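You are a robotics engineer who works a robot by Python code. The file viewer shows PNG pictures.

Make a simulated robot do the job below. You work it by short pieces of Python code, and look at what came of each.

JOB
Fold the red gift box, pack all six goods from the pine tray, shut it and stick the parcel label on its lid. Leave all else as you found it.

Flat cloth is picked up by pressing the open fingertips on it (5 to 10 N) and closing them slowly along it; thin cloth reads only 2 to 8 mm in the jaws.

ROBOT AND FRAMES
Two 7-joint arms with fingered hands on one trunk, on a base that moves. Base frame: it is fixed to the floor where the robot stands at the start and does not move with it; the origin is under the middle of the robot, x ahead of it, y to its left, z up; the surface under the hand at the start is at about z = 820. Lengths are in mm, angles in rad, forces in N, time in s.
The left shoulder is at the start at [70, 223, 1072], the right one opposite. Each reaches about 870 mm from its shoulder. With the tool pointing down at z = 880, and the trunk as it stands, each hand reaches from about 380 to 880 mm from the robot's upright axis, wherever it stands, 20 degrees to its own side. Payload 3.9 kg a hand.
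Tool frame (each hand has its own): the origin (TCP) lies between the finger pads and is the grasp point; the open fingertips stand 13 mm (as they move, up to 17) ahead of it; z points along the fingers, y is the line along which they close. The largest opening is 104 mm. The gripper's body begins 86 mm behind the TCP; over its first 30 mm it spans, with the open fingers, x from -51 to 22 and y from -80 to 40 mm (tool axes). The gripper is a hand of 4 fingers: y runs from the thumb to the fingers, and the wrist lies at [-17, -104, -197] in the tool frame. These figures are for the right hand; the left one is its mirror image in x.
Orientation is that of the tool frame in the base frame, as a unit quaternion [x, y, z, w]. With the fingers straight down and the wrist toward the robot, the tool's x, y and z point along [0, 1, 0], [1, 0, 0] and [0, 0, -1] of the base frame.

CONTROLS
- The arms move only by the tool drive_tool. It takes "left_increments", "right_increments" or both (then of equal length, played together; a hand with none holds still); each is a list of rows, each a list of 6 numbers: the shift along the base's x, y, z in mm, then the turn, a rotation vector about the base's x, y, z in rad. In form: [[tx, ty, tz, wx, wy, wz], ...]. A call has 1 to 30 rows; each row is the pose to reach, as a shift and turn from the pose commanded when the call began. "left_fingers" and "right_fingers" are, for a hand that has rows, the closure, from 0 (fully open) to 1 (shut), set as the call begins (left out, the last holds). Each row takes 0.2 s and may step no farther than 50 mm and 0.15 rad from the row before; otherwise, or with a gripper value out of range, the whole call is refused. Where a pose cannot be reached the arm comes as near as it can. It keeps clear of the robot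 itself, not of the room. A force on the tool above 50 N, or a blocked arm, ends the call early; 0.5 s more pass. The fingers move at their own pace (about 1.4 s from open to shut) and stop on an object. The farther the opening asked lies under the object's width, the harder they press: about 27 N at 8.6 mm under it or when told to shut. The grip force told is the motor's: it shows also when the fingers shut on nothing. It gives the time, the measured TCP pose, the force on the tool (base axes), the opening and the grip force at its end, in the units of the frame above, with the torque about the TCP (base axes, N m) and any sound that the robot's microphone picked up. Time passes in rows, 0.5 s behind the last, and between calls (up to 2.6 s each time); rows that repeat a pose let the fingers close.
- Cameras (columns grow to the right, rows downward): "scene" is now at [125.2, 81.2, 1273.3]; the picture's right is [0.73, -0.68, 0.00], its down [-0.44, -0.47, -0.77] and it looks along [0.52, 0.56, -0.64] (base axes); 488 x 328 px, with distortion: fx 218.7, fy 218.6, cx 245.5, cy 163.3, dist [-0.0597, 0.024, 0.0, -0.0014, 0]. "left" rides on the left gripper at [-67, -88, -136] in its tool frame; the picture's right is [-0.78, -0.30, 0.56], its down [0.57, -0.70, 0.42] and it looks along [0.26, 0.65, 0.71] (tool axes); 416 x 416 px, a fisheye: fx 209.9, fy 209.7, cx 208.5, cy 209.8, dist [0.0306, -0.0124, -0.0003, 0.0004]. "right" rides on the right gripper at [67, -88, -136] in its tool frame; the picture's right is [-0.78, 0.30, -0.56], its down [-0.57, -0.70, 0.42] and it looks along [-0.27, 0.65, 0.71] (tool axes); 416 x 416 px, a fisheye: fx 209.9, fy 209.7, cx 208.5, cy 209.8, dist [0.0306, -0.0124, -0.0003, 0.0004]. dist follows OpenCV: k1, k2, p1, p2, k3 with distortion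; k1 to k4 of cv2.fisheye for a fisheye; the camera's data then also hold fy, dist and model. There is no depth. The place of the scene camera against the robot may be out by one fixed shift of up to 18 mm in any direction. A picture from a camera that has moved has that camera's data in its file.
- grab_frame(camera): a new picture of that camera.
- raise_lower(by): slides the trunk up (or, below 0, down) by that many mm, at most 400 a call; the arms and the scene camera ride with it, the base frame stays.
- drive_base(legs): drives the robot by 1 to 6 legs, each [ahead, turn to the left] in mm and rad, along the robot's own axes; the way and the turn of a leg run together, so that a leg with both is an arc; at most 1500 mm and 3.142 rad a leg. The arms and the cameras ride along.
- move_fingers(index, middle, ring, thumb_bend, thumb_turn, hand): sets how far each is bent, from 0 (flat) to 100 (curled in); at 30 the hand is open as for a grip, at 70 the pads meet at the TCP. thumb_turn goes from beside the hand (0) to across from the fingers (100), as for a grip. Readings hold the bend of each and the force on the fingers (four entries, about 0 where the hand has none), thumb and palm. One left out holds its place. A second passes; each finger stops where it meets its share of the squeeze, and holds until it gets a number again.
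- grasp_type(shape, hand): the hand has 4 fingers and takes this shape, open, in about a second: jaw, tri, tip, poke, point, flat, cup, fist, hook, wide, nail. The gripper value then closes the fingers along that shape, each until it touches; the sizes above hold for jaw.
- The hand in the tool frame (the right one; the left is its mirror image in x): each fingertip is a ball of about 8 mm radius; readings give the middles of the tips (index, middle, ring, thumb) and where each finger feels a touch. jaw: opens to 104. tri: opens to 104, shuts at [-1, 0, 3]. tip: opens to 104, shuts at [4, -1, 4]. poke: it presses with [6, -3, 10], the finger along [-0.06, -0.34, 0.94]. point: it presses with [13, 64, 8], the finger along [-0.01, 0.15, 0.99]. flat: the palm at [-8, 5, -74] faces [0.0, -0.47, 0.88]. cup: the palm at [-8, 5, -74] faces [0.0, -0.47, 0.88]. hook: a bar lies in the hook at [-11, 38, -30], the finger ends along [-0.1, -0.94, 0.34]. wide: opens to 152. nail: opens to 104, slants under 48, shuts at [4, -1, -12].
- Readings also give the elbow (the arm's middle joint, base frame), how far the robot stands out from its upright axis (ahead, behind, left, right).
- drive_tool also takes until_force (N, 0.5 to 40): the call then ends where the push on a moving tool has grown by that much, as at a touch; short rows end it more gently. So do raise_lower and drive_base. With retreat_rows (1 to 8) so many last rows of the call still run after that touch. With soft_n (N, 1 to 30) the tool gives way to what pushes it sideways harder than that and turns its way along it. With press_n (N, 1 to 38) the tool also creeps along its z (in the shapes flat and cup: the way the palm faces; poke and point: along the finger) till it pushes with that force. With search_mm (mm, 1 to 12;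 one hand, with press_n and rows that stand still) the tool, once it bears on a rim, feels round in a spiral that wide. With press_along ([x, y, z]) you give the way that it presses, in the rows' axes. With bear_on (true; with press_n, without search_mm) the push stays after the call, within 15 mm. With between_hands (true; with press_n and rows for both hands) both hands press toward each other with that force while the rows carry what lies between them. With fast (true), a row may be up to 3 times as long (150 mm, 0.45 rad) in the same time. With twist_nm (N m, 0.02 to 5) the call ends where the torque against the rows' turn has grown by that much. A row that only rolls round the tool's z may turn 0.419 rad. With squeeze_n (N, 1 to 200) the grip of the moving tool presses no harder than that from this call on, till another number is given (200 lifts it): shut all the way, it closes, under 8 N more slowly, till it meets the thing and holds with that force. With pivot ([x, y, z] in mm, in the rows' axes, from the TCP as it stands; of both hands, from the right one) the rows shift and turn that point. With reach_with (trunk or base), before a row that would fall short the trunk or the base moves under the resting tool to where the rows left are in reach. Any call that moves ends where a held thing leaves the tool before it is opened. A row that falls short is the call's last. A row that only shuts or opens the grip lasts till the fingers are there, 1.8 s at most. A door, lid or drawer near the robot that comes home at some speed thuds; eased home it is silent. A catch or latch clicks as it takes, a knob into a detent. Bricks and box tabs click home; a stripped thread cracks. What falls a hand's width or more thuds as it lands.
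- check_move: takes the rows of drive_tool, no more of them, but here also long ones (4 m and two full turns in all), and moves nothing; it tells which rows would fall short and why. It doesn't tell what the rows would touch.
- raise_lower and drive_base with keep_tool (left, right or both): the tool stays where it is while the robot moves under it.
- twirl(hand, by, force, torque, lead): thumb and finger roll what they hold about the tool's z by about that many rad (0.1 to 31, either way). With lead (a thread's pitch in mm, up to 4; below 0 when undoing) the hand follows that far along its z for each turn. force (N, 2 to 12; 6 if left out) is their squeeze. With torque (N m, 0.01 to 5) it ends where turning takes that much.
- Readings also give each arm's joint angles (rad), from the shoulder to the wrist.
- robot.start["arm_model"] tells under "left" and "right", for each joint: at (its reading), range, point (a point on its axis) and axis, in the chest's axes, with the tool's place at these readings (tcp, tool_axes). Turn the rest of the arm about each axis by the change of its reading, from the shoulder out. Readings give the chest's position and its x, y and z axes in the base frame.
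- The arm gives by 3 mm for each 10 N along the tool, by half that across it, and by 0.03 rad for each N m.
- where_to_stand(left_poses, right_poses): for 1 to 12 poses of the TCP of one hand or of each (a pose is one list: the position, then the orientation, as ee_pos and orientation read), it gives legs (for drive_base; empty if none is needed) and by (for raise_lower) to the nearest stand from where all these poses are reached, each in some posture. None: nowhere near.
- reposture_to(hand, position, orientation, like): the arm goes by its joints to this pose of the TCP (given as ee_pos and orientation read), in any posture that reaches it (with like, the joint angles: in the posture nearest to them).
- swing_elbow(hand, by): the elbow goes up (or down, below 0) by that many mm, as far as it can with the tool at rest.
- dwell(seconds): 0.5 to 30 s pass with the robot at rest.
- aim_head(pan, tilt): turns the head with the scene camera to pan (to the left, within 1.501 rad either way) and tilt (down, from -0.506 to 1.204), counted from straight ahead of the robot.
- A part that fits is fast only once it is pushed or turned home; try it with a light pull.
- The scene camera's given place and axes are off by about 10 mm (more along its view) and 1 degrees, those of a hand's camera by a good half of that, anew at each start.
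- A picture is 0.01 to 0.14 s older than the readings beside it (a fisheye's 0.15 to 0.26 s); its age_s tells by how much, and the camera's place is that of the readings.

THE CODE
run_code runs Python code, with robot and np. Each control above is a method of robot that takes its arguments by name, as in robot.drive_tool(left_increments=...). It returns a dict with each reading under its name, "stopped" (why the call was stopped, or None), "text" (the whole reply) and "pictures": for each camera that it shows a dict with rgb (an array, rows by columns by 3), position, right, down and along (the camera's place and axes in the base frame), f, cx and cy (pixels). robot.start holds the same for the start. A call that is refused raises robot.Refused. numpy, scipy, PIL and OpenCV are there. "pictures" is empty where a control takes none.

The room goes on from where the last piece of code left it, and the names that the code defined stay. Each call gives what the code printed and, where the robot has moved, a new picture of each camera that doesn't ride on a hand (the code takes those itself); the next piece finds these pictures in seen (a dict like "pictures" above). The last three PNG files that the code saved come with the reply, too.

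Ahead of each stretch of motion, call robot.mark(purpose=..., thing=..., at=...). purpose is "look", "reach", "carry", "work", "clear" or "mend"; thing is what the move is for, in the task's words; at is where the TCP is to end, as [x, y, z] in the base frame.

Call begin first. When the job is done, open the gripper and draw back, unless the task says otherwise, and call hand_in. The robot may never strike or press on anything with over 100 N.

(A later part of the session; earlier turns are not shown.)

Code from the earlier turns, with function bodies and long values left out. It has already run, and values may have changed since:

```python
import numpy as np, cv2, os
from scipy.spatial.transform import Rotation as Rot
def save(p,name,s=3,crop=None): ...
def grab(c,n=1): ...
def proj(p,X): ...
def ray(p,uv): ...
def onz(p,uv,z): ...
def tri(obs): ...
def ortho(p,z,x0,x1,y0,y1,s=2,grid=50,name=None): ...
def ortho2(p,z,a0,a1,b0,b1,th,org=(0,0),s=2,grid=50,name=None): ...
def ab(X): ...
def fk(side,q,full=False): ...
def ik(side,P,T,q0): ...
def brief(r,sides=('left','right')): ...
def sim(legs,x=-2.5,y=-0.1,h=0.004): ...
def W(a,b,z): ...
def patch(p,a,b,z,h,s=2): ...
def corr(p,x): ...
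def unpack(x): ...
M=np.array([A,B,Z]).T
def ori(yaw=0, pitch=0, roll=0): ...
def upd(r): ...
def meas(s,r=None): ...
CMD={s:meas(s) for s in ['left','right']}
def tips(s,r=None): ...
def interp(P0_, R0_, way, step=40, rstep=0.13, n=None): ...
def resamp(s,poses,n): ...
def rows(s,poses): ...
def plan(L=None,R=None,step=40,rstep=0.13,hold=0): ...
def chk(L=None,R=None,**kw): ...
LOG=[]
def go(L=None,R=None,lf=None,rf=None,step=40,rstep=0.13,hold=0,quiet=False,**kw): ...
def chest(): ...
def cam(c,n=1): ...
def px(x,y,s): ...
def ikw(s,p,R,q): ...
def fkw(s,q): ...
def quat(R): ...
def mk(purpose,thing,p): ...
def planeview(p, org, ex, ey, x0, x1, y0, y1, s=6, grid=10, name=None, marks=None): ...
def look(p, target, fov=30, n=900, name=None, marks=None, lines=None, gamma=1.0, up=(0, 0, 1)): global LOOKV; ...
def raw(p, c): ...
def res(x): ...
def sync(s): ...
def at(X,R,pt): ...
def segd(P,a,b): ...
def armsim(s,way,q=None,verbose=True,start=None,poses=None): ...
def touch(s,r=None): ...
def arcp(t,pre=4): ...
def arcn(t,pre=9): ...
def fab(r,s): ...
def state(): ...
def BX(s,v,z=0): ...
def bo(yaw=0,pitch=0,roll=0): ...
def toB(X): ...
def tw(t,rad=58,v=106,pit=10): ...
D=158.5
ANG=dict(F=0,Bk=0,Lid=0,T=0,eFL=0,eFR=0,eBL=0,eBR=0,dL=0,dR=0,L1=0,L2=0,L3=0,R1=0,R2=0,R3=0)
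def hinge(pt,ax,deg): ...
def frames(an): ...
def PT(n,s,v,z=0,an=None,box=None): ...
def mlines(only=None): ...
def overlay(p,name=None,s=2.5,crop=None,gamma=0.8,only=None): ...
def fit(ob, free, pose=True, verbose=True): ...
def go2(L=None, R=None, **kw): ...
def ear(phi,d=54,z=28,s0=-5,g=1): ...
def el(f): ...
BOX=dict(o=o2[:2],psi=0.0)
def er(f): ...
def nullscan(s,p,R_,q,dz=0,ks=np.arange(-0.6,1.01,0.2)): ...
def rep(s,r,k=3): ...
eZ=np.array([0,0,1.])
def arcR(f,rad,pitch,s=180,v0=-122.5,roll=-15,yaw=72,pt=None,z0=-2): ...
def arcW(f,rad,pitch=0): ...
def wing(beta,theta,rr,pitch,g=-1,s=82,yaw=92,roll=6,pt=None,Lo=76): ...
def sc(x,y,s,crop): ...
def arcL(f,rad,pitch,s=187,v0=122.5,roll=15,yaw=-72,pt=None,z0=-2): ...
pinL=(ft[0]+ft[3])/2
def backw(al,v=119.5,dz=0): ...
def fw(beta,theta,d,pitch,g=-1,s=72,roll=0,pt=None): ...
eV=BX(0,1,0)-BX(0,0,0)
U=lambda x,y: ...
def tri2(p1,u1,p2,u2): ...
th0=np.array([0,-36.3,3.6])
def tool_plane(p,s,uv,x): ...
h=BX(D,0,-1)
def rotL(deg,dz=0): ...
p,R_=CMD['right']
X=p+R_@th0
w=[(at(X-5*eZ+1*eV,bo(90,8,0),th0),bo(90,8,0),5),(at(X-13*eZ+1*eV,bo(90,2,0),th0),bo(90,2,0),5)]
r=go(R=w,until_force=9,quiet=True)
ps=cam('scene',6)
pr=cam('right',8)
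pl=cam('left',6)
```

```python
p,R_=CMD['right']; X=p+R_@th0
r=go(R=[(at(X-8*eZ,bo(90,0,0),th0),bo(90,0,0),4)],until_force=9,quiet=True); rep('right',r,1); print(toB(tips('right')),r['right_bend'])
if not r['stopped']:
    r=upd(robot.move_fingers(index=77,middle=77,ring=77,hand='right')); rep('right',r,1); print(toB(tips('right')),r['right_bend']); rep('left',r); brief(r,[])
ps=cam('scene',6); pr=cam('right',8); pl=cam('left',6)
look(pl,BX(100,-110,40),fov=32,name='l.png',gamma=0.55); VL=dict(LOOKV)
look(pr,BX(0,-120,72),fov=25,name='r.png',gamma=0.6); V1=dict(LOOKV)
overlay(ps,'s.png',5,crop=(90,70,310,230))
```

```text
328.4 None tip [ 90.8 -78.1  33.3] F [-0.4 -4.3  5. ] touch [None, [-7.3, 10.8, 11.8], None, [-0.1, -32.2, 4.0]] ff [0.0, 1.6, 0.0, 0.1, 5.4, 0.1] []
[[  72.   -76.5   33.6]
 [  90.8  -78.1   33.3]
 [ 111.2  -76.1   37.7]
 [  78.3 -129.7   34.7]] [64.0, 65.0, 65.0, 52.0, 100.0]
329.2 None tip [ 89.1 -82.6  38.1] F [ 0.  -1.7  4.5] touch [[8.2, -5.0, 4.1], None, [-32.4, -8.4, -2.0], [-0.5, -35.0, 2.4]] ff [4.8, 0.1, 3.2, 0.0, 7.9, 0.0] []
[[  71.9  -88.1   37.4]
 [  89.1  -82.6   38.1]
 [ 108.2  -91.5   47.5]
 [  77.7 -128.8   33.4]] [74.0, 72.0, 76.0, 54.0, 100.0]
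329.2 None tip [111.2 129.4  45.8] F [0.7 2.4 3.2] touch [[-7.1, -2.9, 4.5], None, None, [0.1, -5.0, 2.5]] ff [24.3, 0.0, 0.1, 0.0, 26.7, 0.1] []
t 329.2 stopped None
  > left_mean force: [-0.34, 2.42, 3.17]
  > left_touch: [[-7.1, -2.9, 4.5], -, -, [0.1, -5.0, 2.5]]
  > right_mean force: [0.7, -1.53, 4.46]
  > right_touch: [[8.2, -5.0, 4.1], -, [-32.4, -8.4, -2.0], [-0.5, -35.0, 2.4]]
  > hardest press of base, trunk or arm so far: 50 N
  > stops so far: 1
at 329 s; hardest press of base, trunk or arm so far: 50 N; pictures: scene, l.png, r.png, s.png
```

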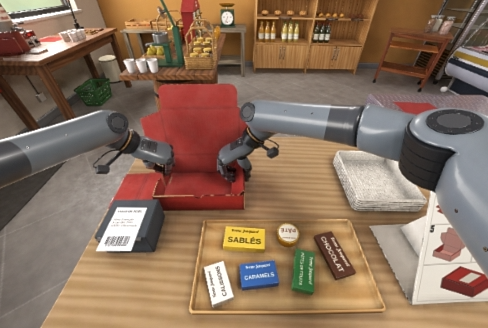

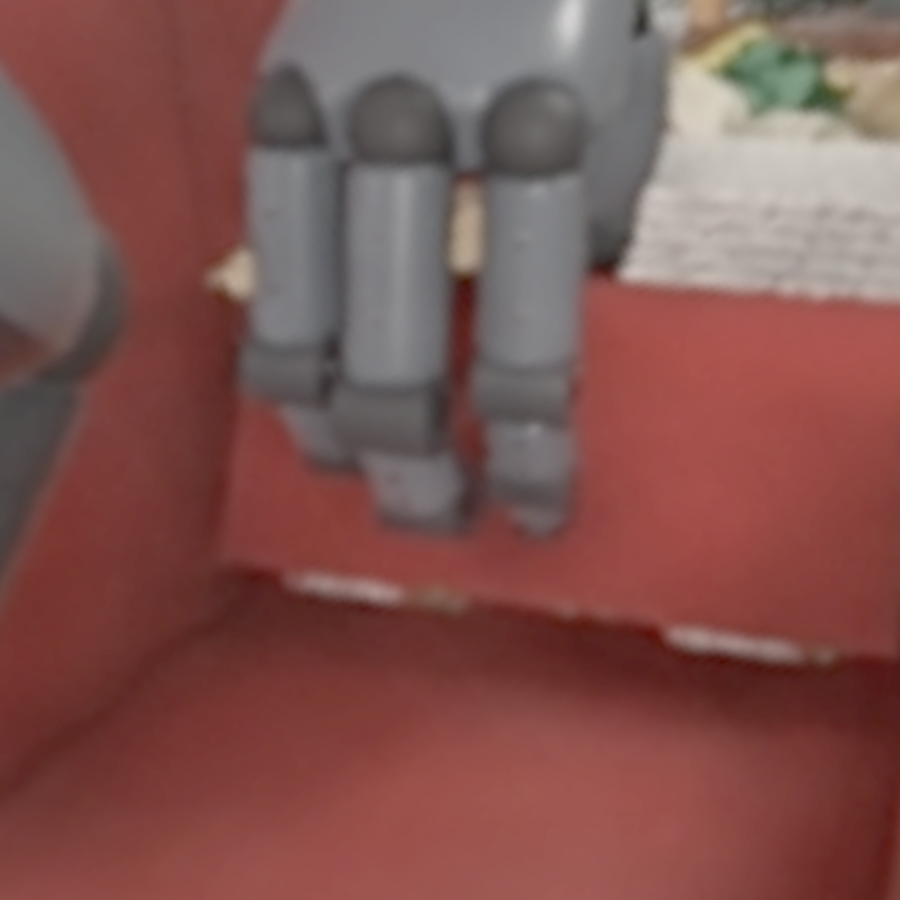

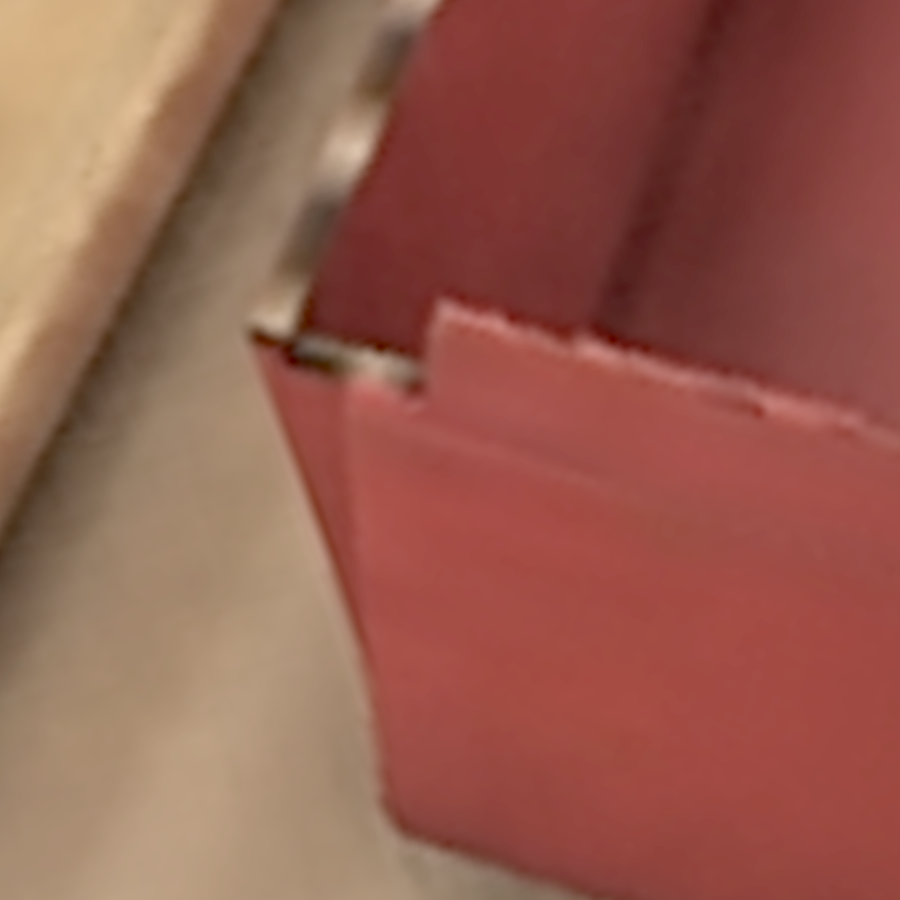

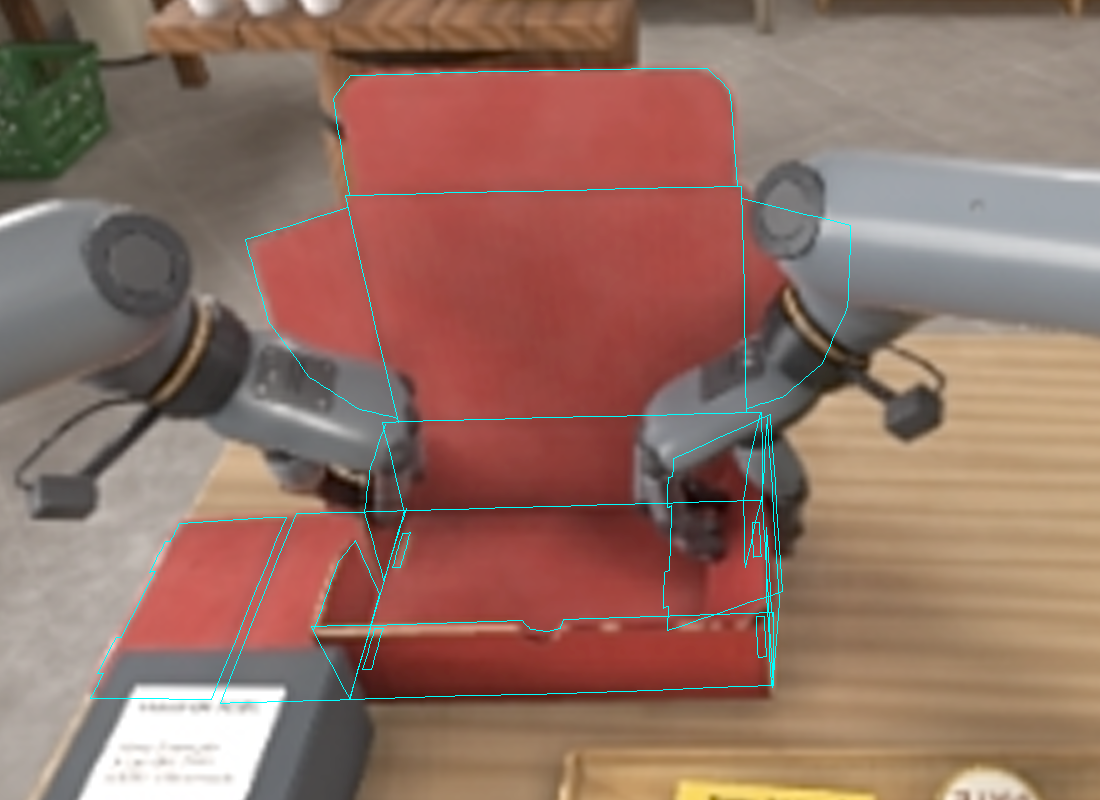

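```python
p,R_=CMD['right']
r=go2(R=[(p-15*eV-2*eZ,R_,3)],rf=1,hold=3,quiet=True); rep('right',r,1); print(toB(tips('right')),r['right_bend'],r['right_gripper_width'],r['right_gripper_force']); rep('left',r); brief(r,[])
ps=cam('scene',6); pr=cam('right',8); pl=cam('left',6)
look(pl,BX(100,-110,40),fov=32,name='l.png',gamma=0.55); VL=dict(LOOKV)
look(pr,BX(0,-120,72),fov=25,name='r.png',gamma=0.6); V1=dict(LOOKV)
overlay(ps,'s.png',5,crop=(90,70,310,230))
```

```text
331.2 None tip [ 90.5 -97.1  30.5] F [-0.7 -3.3  1.9] touch [[7.7, 2.1, 5.0], [-11.2, 2.2, 4.9], [-29.3, 0.1, 0.4], [-0.6, -17.8, 2.1]] ff [11.2, 7.9, 0.4, 0.1, 24.7, 0.0] []
[[  71.7  -97.3   32. ]
 [  90.5  -97.1   30.5]
 [ 109.1  -98.    35.9]
 [  79.7 -128.2   32.7]] [70.0, 70.0, 71.0, 60.0, 100.0] 10.1 26.8
331.2 None tip [110.2 128.6  46. ] F [1.1 2.2 2.8] touch [[-6.6, -3.0, 4.4], None, None, [-0.5, -6.0, 1.9]] ff [24.3, 0.0, 0.0, 0.0, 26.9, 0.0] []
t 331.2 stopped None
  > left_mean force: [0.15, 2.4, 2.81]
  > left_touch: [[-6.6, -3.0, 4.4], -, -, [-0.5, -6.0, 1.9]]
  > right_mean force: [0.67, -3.27, 1.92]
  > right_touch: [[7.7, 2.1, 5.0], [-11.2, 2.2, 4.9], [-29.3, 0.1, 0.4], [-0.6, -17.8, 2.1]]
  > right joints allow a turn about the tool's z of: [0.873, -0.524]
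  > hardest press of base, trunk or arm so far: 50 N
  > stops so far: 1
at 331 s; hardest press of base, trunk or arm so far: 50 N; pictures: scene, l.png, r.png, s.png
```

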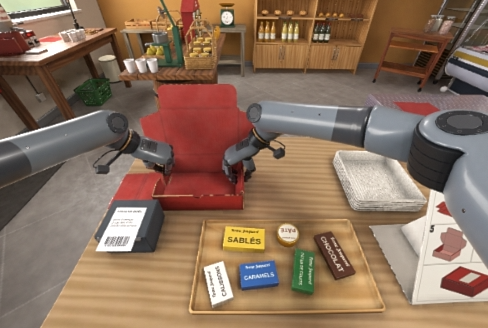

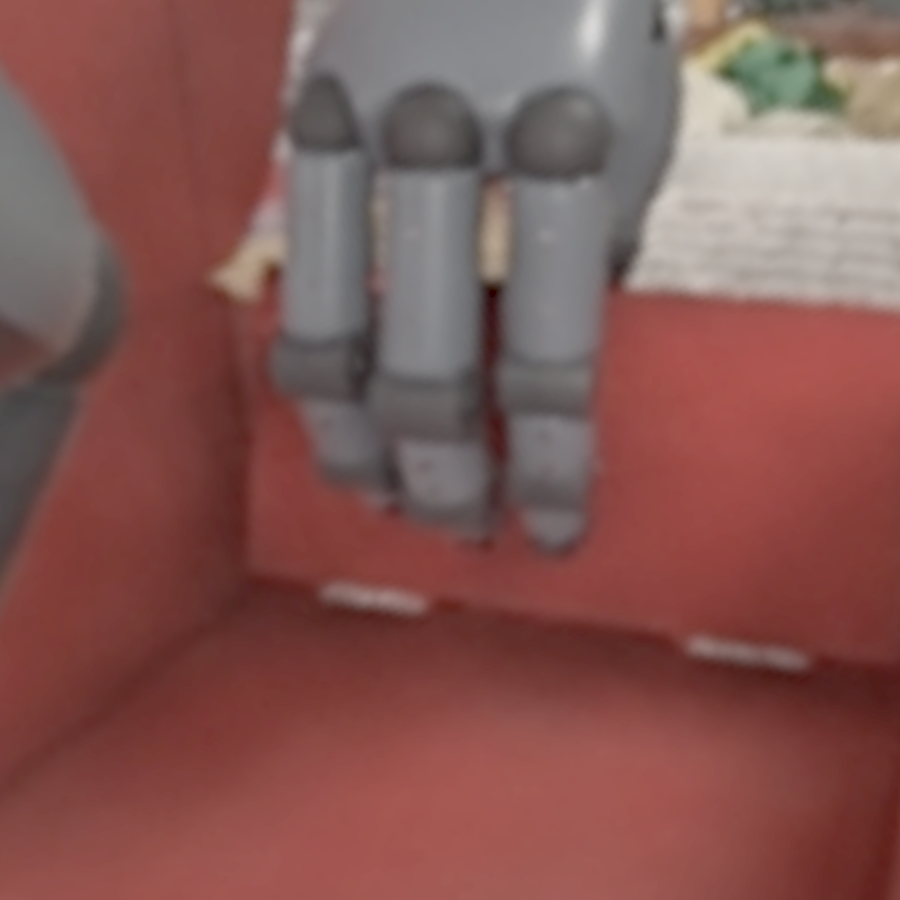

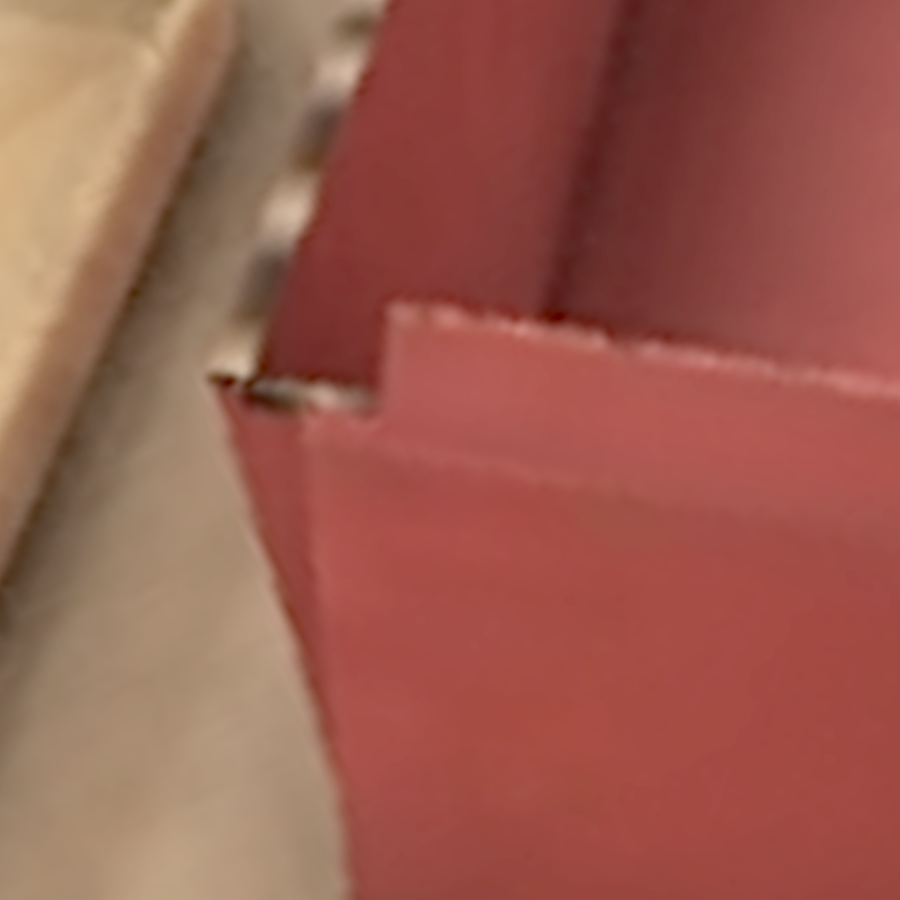

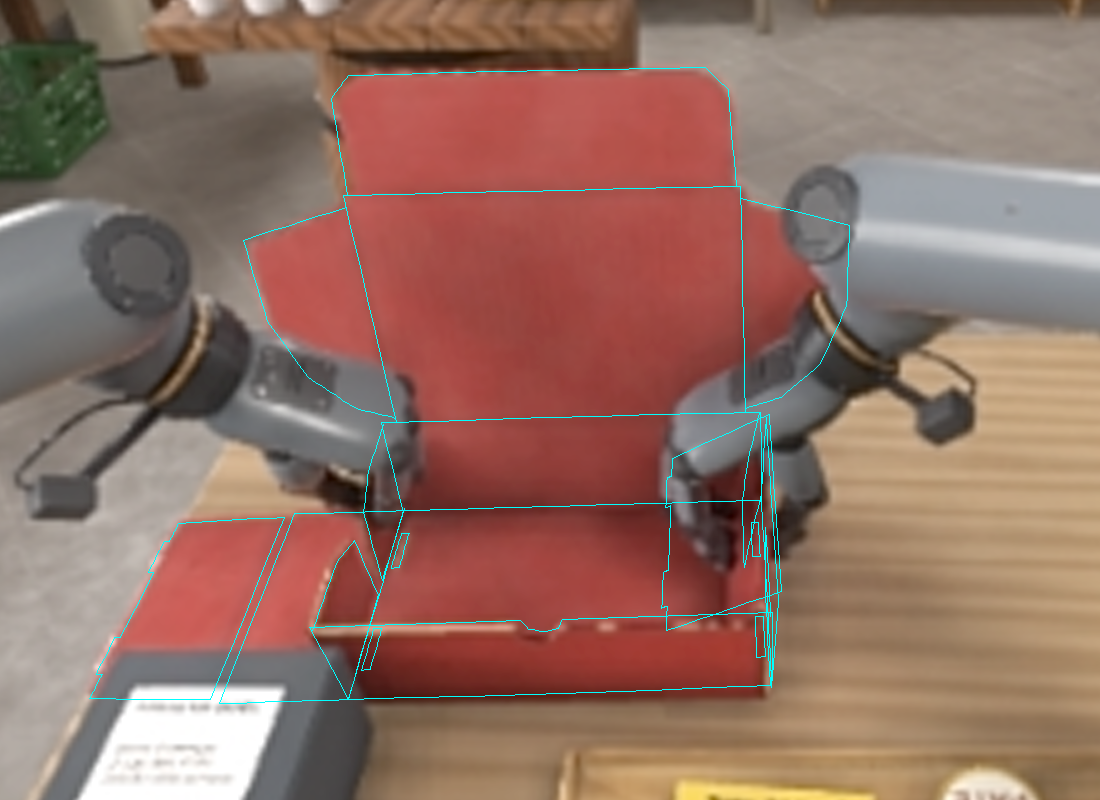

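```python
pR,RR=CMD['right']
pl_,Rl_=CMD['left']; h=BX(D-3,0,-1)
def rotL2(deg,dz=0):
    Q=Rot.from_rotvec(np.radians(deg)*eV).as_matrix(); return (h+Q@(pl_-h)+dz*eZ,Q@Rl_)
r=go2(L=[rotL2(-2.5),rotL2(-5,-2)],R=[(pR-5*eV,RR,2.5)],hold=2,quiet=True); rep('right',r,1); print(toB(tips('right')),r['right_bend'],r['right_gripper_width'],r['right_gripper_force']); rep('left',r); brief(r,[])
ps=cam('scene',6); pr=cam('right',8); pl=cam('left',6)
look(pl,BX(100,-110,40),fov=32,name='l.png',gamma=0.55); VL=dict(LOOKV)
look(pr,BX(0,-120,72),fov=25,name='r.png',gamma=0.6); V1=dict(LOOKV)
look(pr,BX(155,-124,75),fov=16,name='r2.png',gamma=0.55); V2=dict(LOOKV)
```

```text
332.2 None tip [  90.1 -101.6   29.8] F [-0.4  0.3  0.5] touch [[6.7, 2.6, 4.4], [-11.9, 2.1, 4.6], [-30.1, 0.7, -0.5], [-1.4, -14.3, 2.2]] ff [12.0, 8.7, 1.0, 0.0, 22.6, 0.1] []
[[  71.3 -101.9   31.4]
 [  90.1 -101.6   29.8]
 [ 108.7 -102.5   35.2]
 [  79.6 -129.    32. ]] [70.0, 70.0, 71.0, 60.0, 100.0] 9.7 27.2
332.2 None tip [109.8 128.3  46.7] F [ 4.1  2.3 10.9] touch [[-5.7, -3.0, 3.9], None, None, [0.9, -5.9, 1.6]] ff [25.7, 0.0, 0.1, 0.1, 28.1, 0.0] []
t 332.2 stopped None
  > left_mean force: [2.85, 3.72, 10.9]
  > left_touch: [[-5.7, -3.0, 3.9], -, -, [0.9, -5.9, 1.6]]
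  > right_mean force: [-0.48, 0.18, 0.53]
  > right_touch: [[6.7, 2.6, 4.4], [-11.9, 2.1, 4.6], [-30.1, 0.7, -0.5], [-1.4, -14.3, 2.2]]
  > left joints allow a turn about the tool's z of: [2.618, -0.349]
  > right joints allow a turn about the tool's z of: [0.873, -0.524]
  > hardest press of base, trunk or arm so far: 50 N
  > stops so far: 1
at 332 s; hardest press of base, trunk or arm so far: 50 N; pictures: scene, l.png, r.png, r2.png
```

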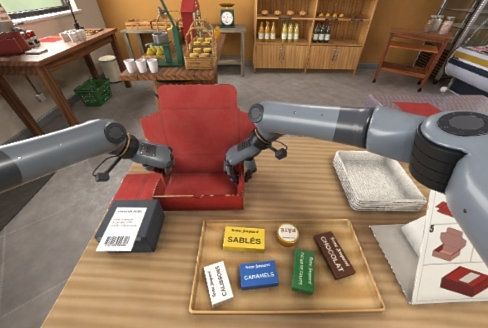

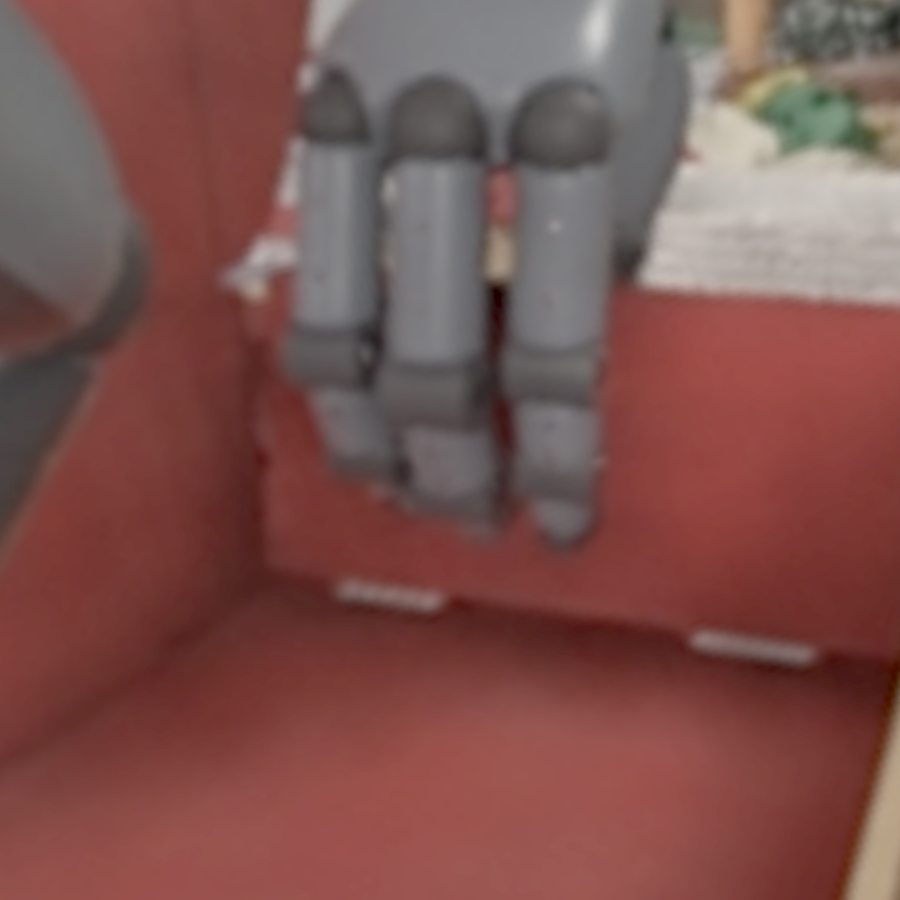

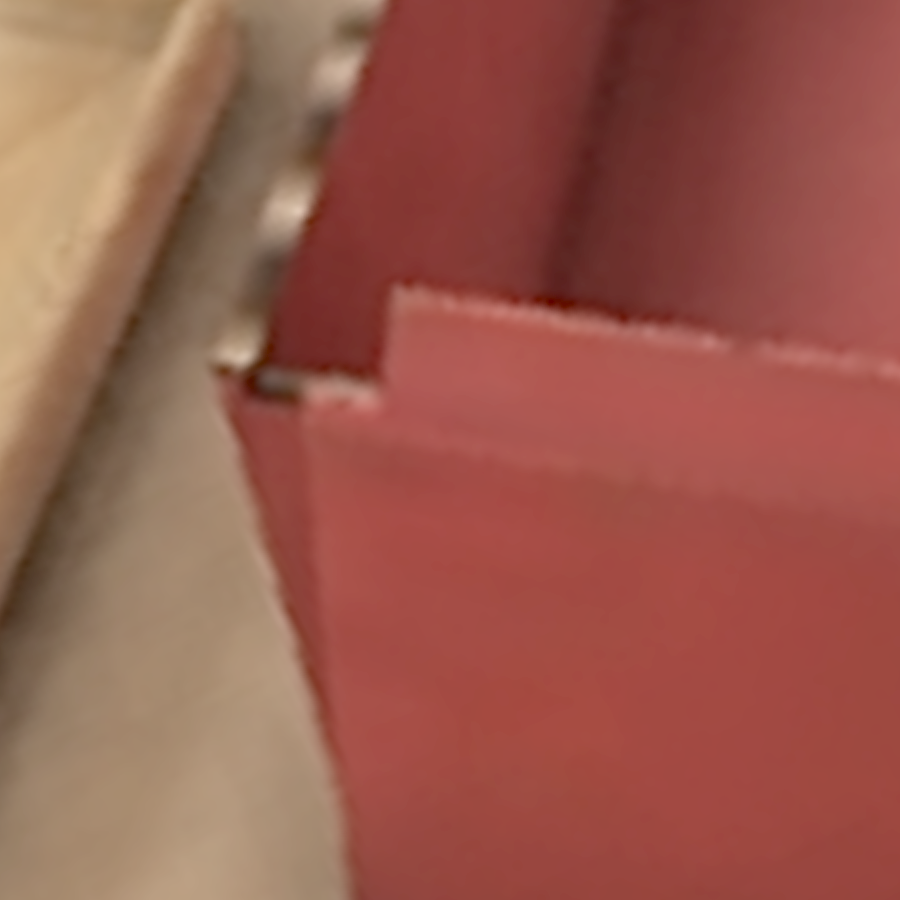

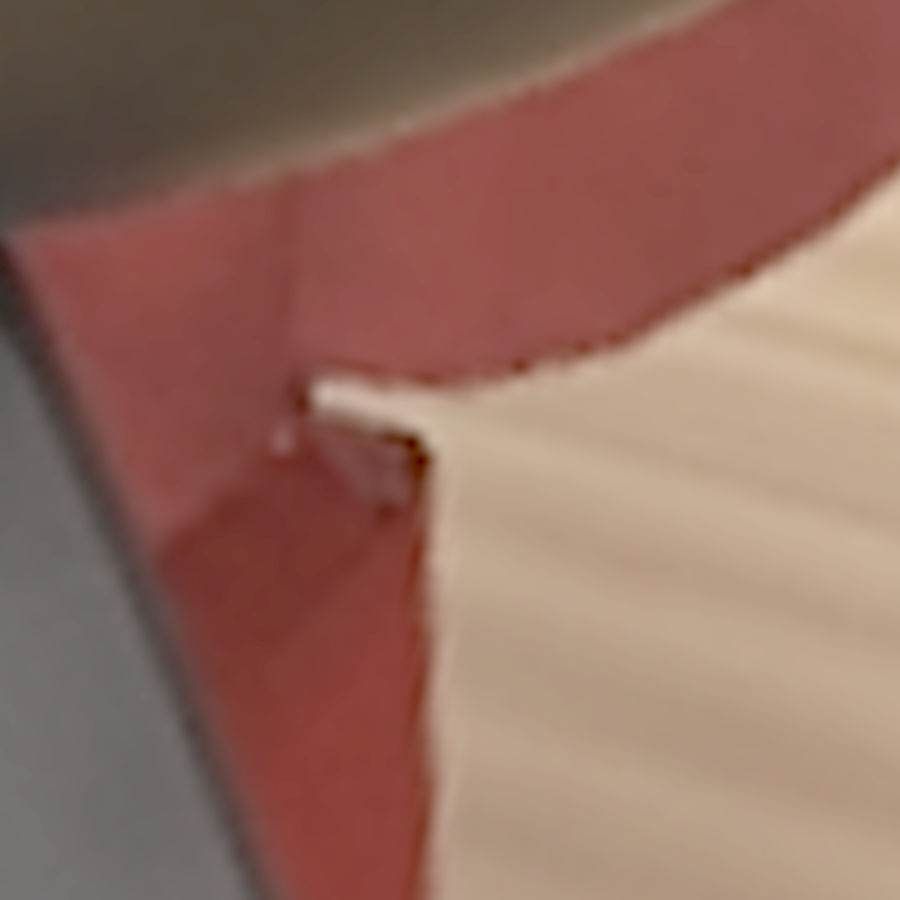

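```python
pR,RR=CMD['right']; print(toB(pR),toB(meas('right')[0]))
r=go2(R=[(pR+1*eV,RR),(pR-4*eZ+2*eV,RR),(pR-10*eZ+2*eV,RR),(pR-15*eZ+1*eV,RR)],rf=0.78,quiet=True); rep('right',r,1); print(toB(tips('right')),r['right_bend'],r['right_gripper_width']); rep('left',r)
r=go2(R=[(pR-15*eZ-4*eV,RR,1.7)],rf=1,hold=3,quiet=True); rep('right',r,1); print(toB(tips('right')),r['right_bend'],r['right_gripper_width'],r['right_gripper_force']); rep('left',r); brief(r,[])
ps=cam('scene',6); pr=cam('right',8); pl=cam('left',6)
look(pl,BX(100,-110,40),fov=32,name='l.png',gamma=0.55); VL=dict(LOOKV)
look(pr,BX(0,-120,72),fov=25,name='r.png',gamma=0.6); V1=dict(LOOKV)
look(pr,BX(155,-124,75),fov=16,name='r2.png',gamma=0.55); V2=dict(LOOKV)
```

```text
[  77.4 -110.1   31.6] [  78.6 -109.    34.1]
334.2 None tip [ 89.6 -96.8  17.9] F [-0.7 -6.7  7. ] touch [[8.2, 9.7, 3.5], [-10.4, 10.7, 3.0], None, [0.3, -7.4, 1.5]] ff [4.8, 1.9, 0.0, 0.0, 14.0, 0.1] []
[[  70.1  -96.5   18. ]
 [  89.6  -96.8   17.9]
 [ 109.3  -96.5   21.8]
 [  78.8 -125.7   19.2]] [65.0, 65.0, 65.0, 62.0, 100.0] 21.5
334.2 None tip [106.2 128.4  40.6] F [2.8 3.9 4.4] touch [[-7.2, -3.1, 4.1], None, None, [0.8, -5.4, 2.3]] ff [25.2, 0.0, 0.0, 0.0, 28.5, 0.1] []
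335.6 None tip [  88.  -104.1   15.5] F [-0.4 -2.7  0.4] touch [[7.3, 6.0, 3.3], [-10.5, 5.6, 3.1], [-29.4, 4.6, -0.6], [-1.1, -2.7, 1.3]] ff [11.6, 5.6, 1.5, 0.0, 21.2, 0.1] []
[[  68.4 -104.5   16.4]
 [  88.  -104.1   15.5]
 [ 106.4 -104.6   18.8]
 [  78.2 -124.4   17.3]] [69.0, 69.0, 68.0, 66.0, 100.0] 11.9 27.8
335.6 None tip [106.  129.6  40.2] F [1.1 3.5 4.2] touch [[-6.9, -2.8, 4.1], None, None, [-0.2, -5.8, 1.7]] ff [25.2, 0.1, 0.0, 0.1, 28.7, 0.0] []
t 335.6 stopped None
  > left_mean force: [-0.33, 3.61, 4.24]
  > left_touch: [[-6.9, -2.8, 4.1], -, -, [-0.2, -5.8, 1.7]]
  > right_mean force: [0.79, -2.64, 0.38]
  > right_touch: [[7.3, 6.0, 3.3], [-10.5, 5.6, 3.1], [-29.4, 4.6, -0.6], [-1.1, -2.7, 1.3]]
  > right joints allow a turn about the tool's z of: [0.873, -0.524]
  > hardest press of base, trunk or arm so far: 50 N
  > stops so far: 1
at 336 s; hardest press of base, trunk or arm so far: 50 N; pictures: scene, l.png, r.png, r2.png
```

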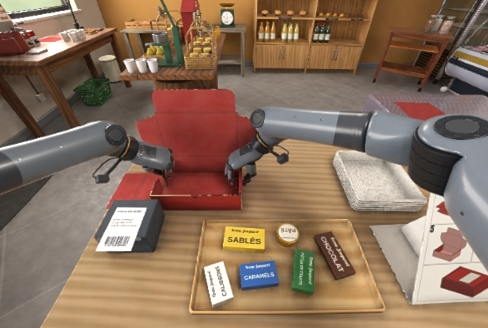

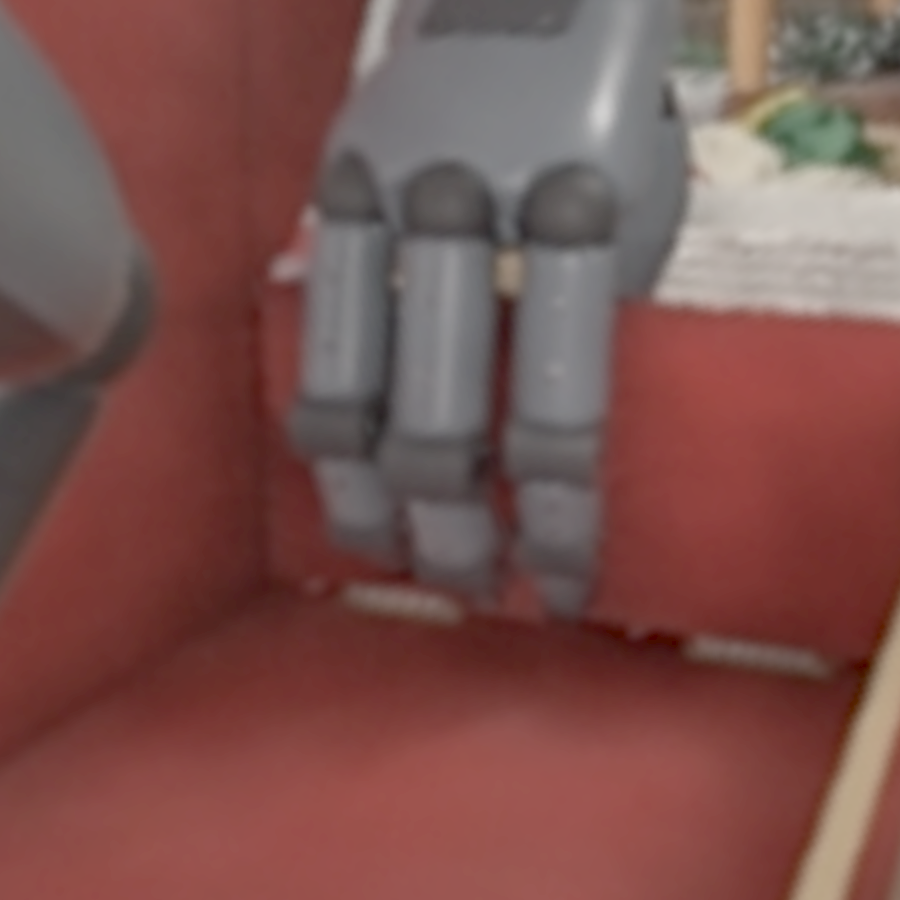

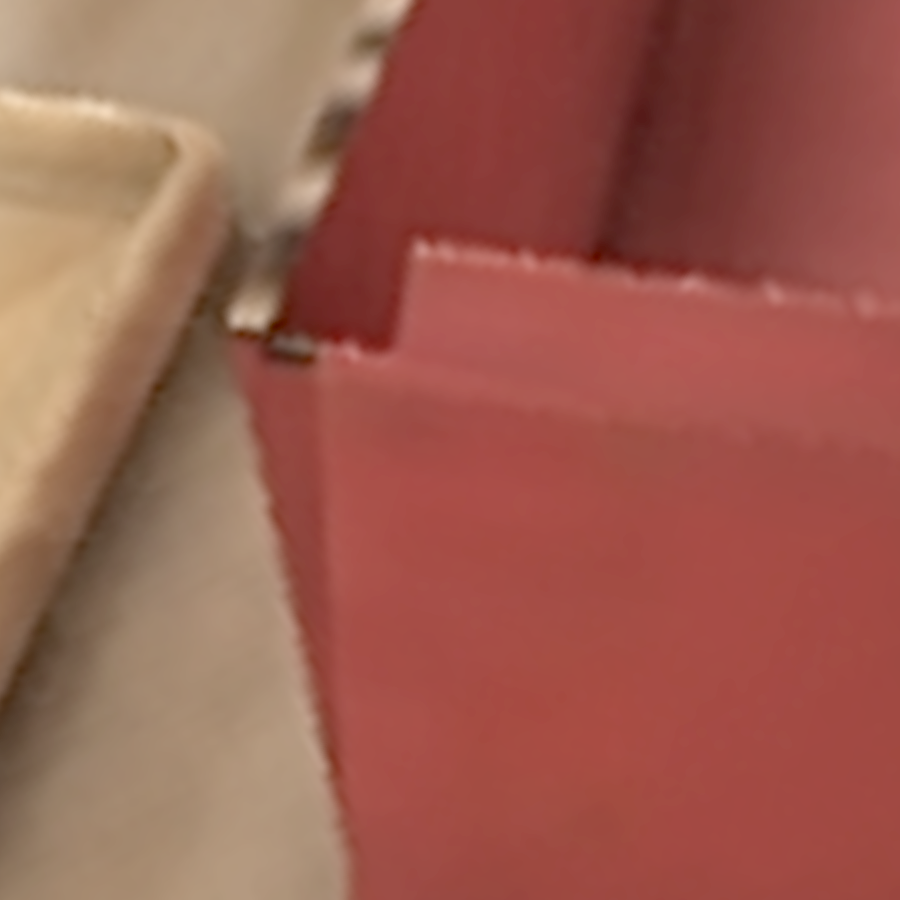

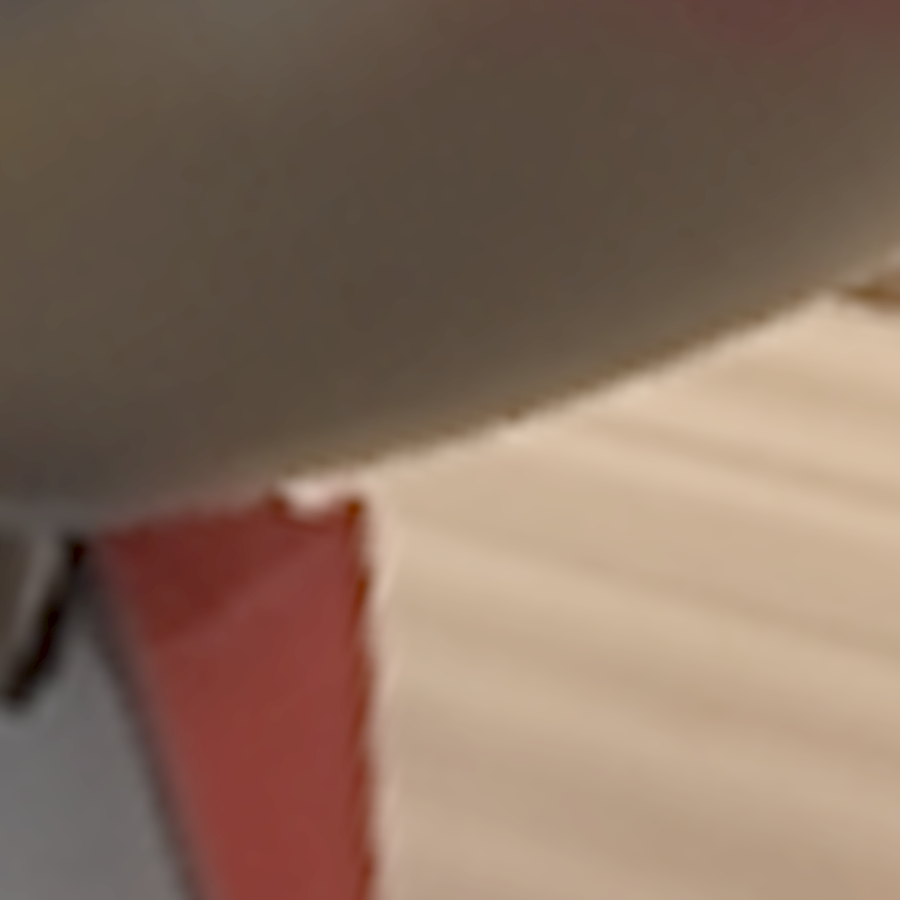

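```python
def snd(r): print('SOUND',[l for l in r['text'].split('\n') if any(k in l.lower() for k in ('click','sound','heard','thud','microphone'))])
for l in LOG[-8:]: snd(l)
pR,RR=CMD['right']
r=go2(R=[(pR-13*eZ-2*eV,RR,3)],hold=2,quiet=True); rep('right',r,1); print(toB(tips('right')),r['right_bend'],r['right_gripper_width']); snd(r)
ps=cam('scene',6); pr=cam('right',8); pl=cam('left',6)
look(pl,BX(100,-110,40),fov=32,name='l.png',gamma=0.55); VL=dict(LOOKV)
look(pr,BX(0,-120,72),fov=25,name='r.png',gamma=0.6); V1=dict(LOOKV)
```

```text
SOUND []
SOUND []
SOUND []
SOUND []
SOUND []
SOUND []
SOUND []
SOUND []
337.1 None tip [  88.2 -101.    16.4] F [-4.3 -3.6 20.3] touch [[8.4, 6.4, 3.1], [-11.0, 6.2, 2.7], [-30.1, 5.9, -0.7], [-1.5, -3.6, 1.4]] ff [13.4, 6.8, 2.0, 0.0, 26.5, 0.0] []
[[  68.6 -101.8   15.6]
 [  88.2 -101.    16.4]
 [ 106.6 -101.9   18.4]
 [  77.6 -121.4   16.5]] [69.0, 69.0, 69.0, 66.0, 100.0] 11.2
SOUND []
at 337 s; hardest press of base, trunk or arm so far: 50 N; pictures: scene, l.png, r.png
```

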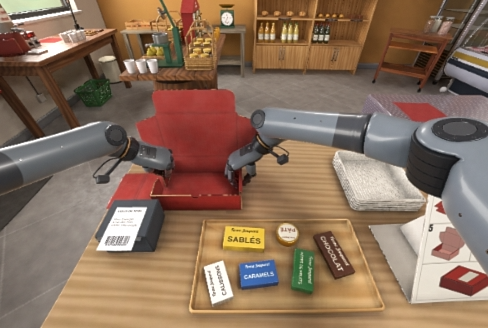

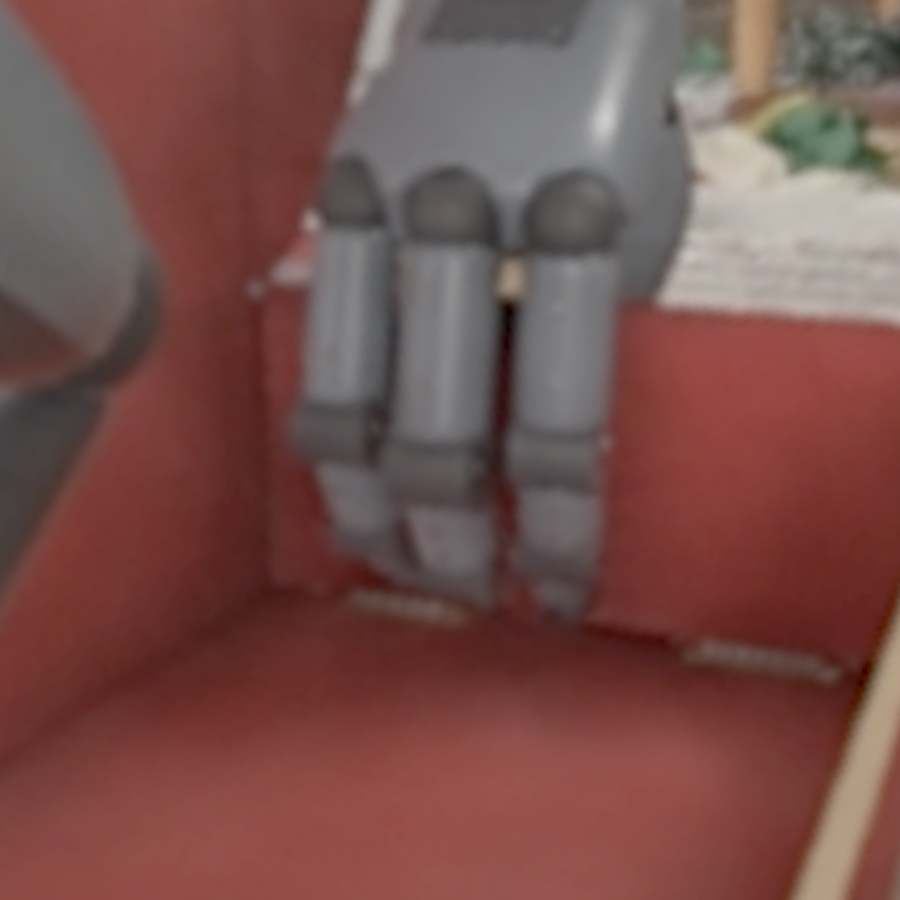

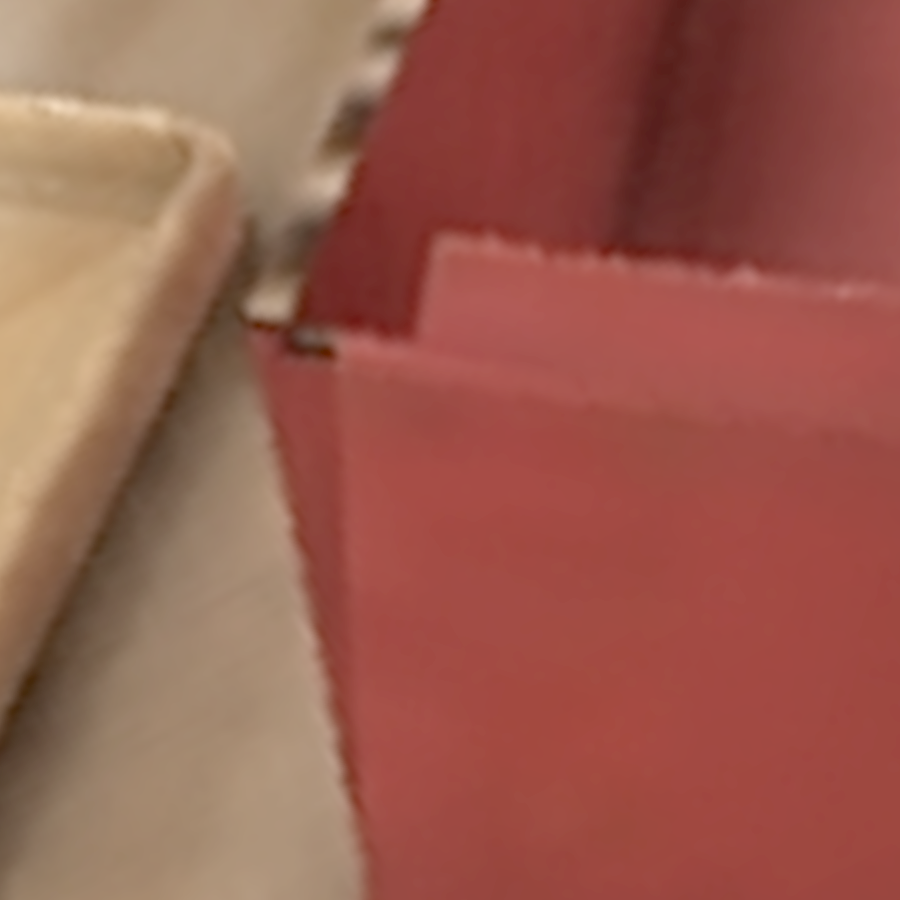

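```python
BOX['o']=np.array([595.5,325.]); BOX['psi']=2.0; ANG.update(Bk=90,F=84,R1=90,R2=60,R3=120,eFR=90,eBR=90)
print('outer top corner',toB(ab(onz(V1,U(338,365),822.5+72))),'knee front',toB(ab(onz(V1,U(435,238),822.5+76.5))),toB(ab(onz(V1,U(890,292),822.5+76.5))))
overlay(ps,'s.png',5,crop=(90,70,310,230)); overlay(pl,'l.png',2.4); overlay(pr,'r.png',2.4)
```

```text
outer top corner [  -5.7 -121.3   72. ] knee front [  -1.4 -114.5   76.5] [  24.2 -114.9   76.5]
at 337 s; hardest press of base, trunk or arm so far: 50 N; pictures: s.png, l.png, r.png
```

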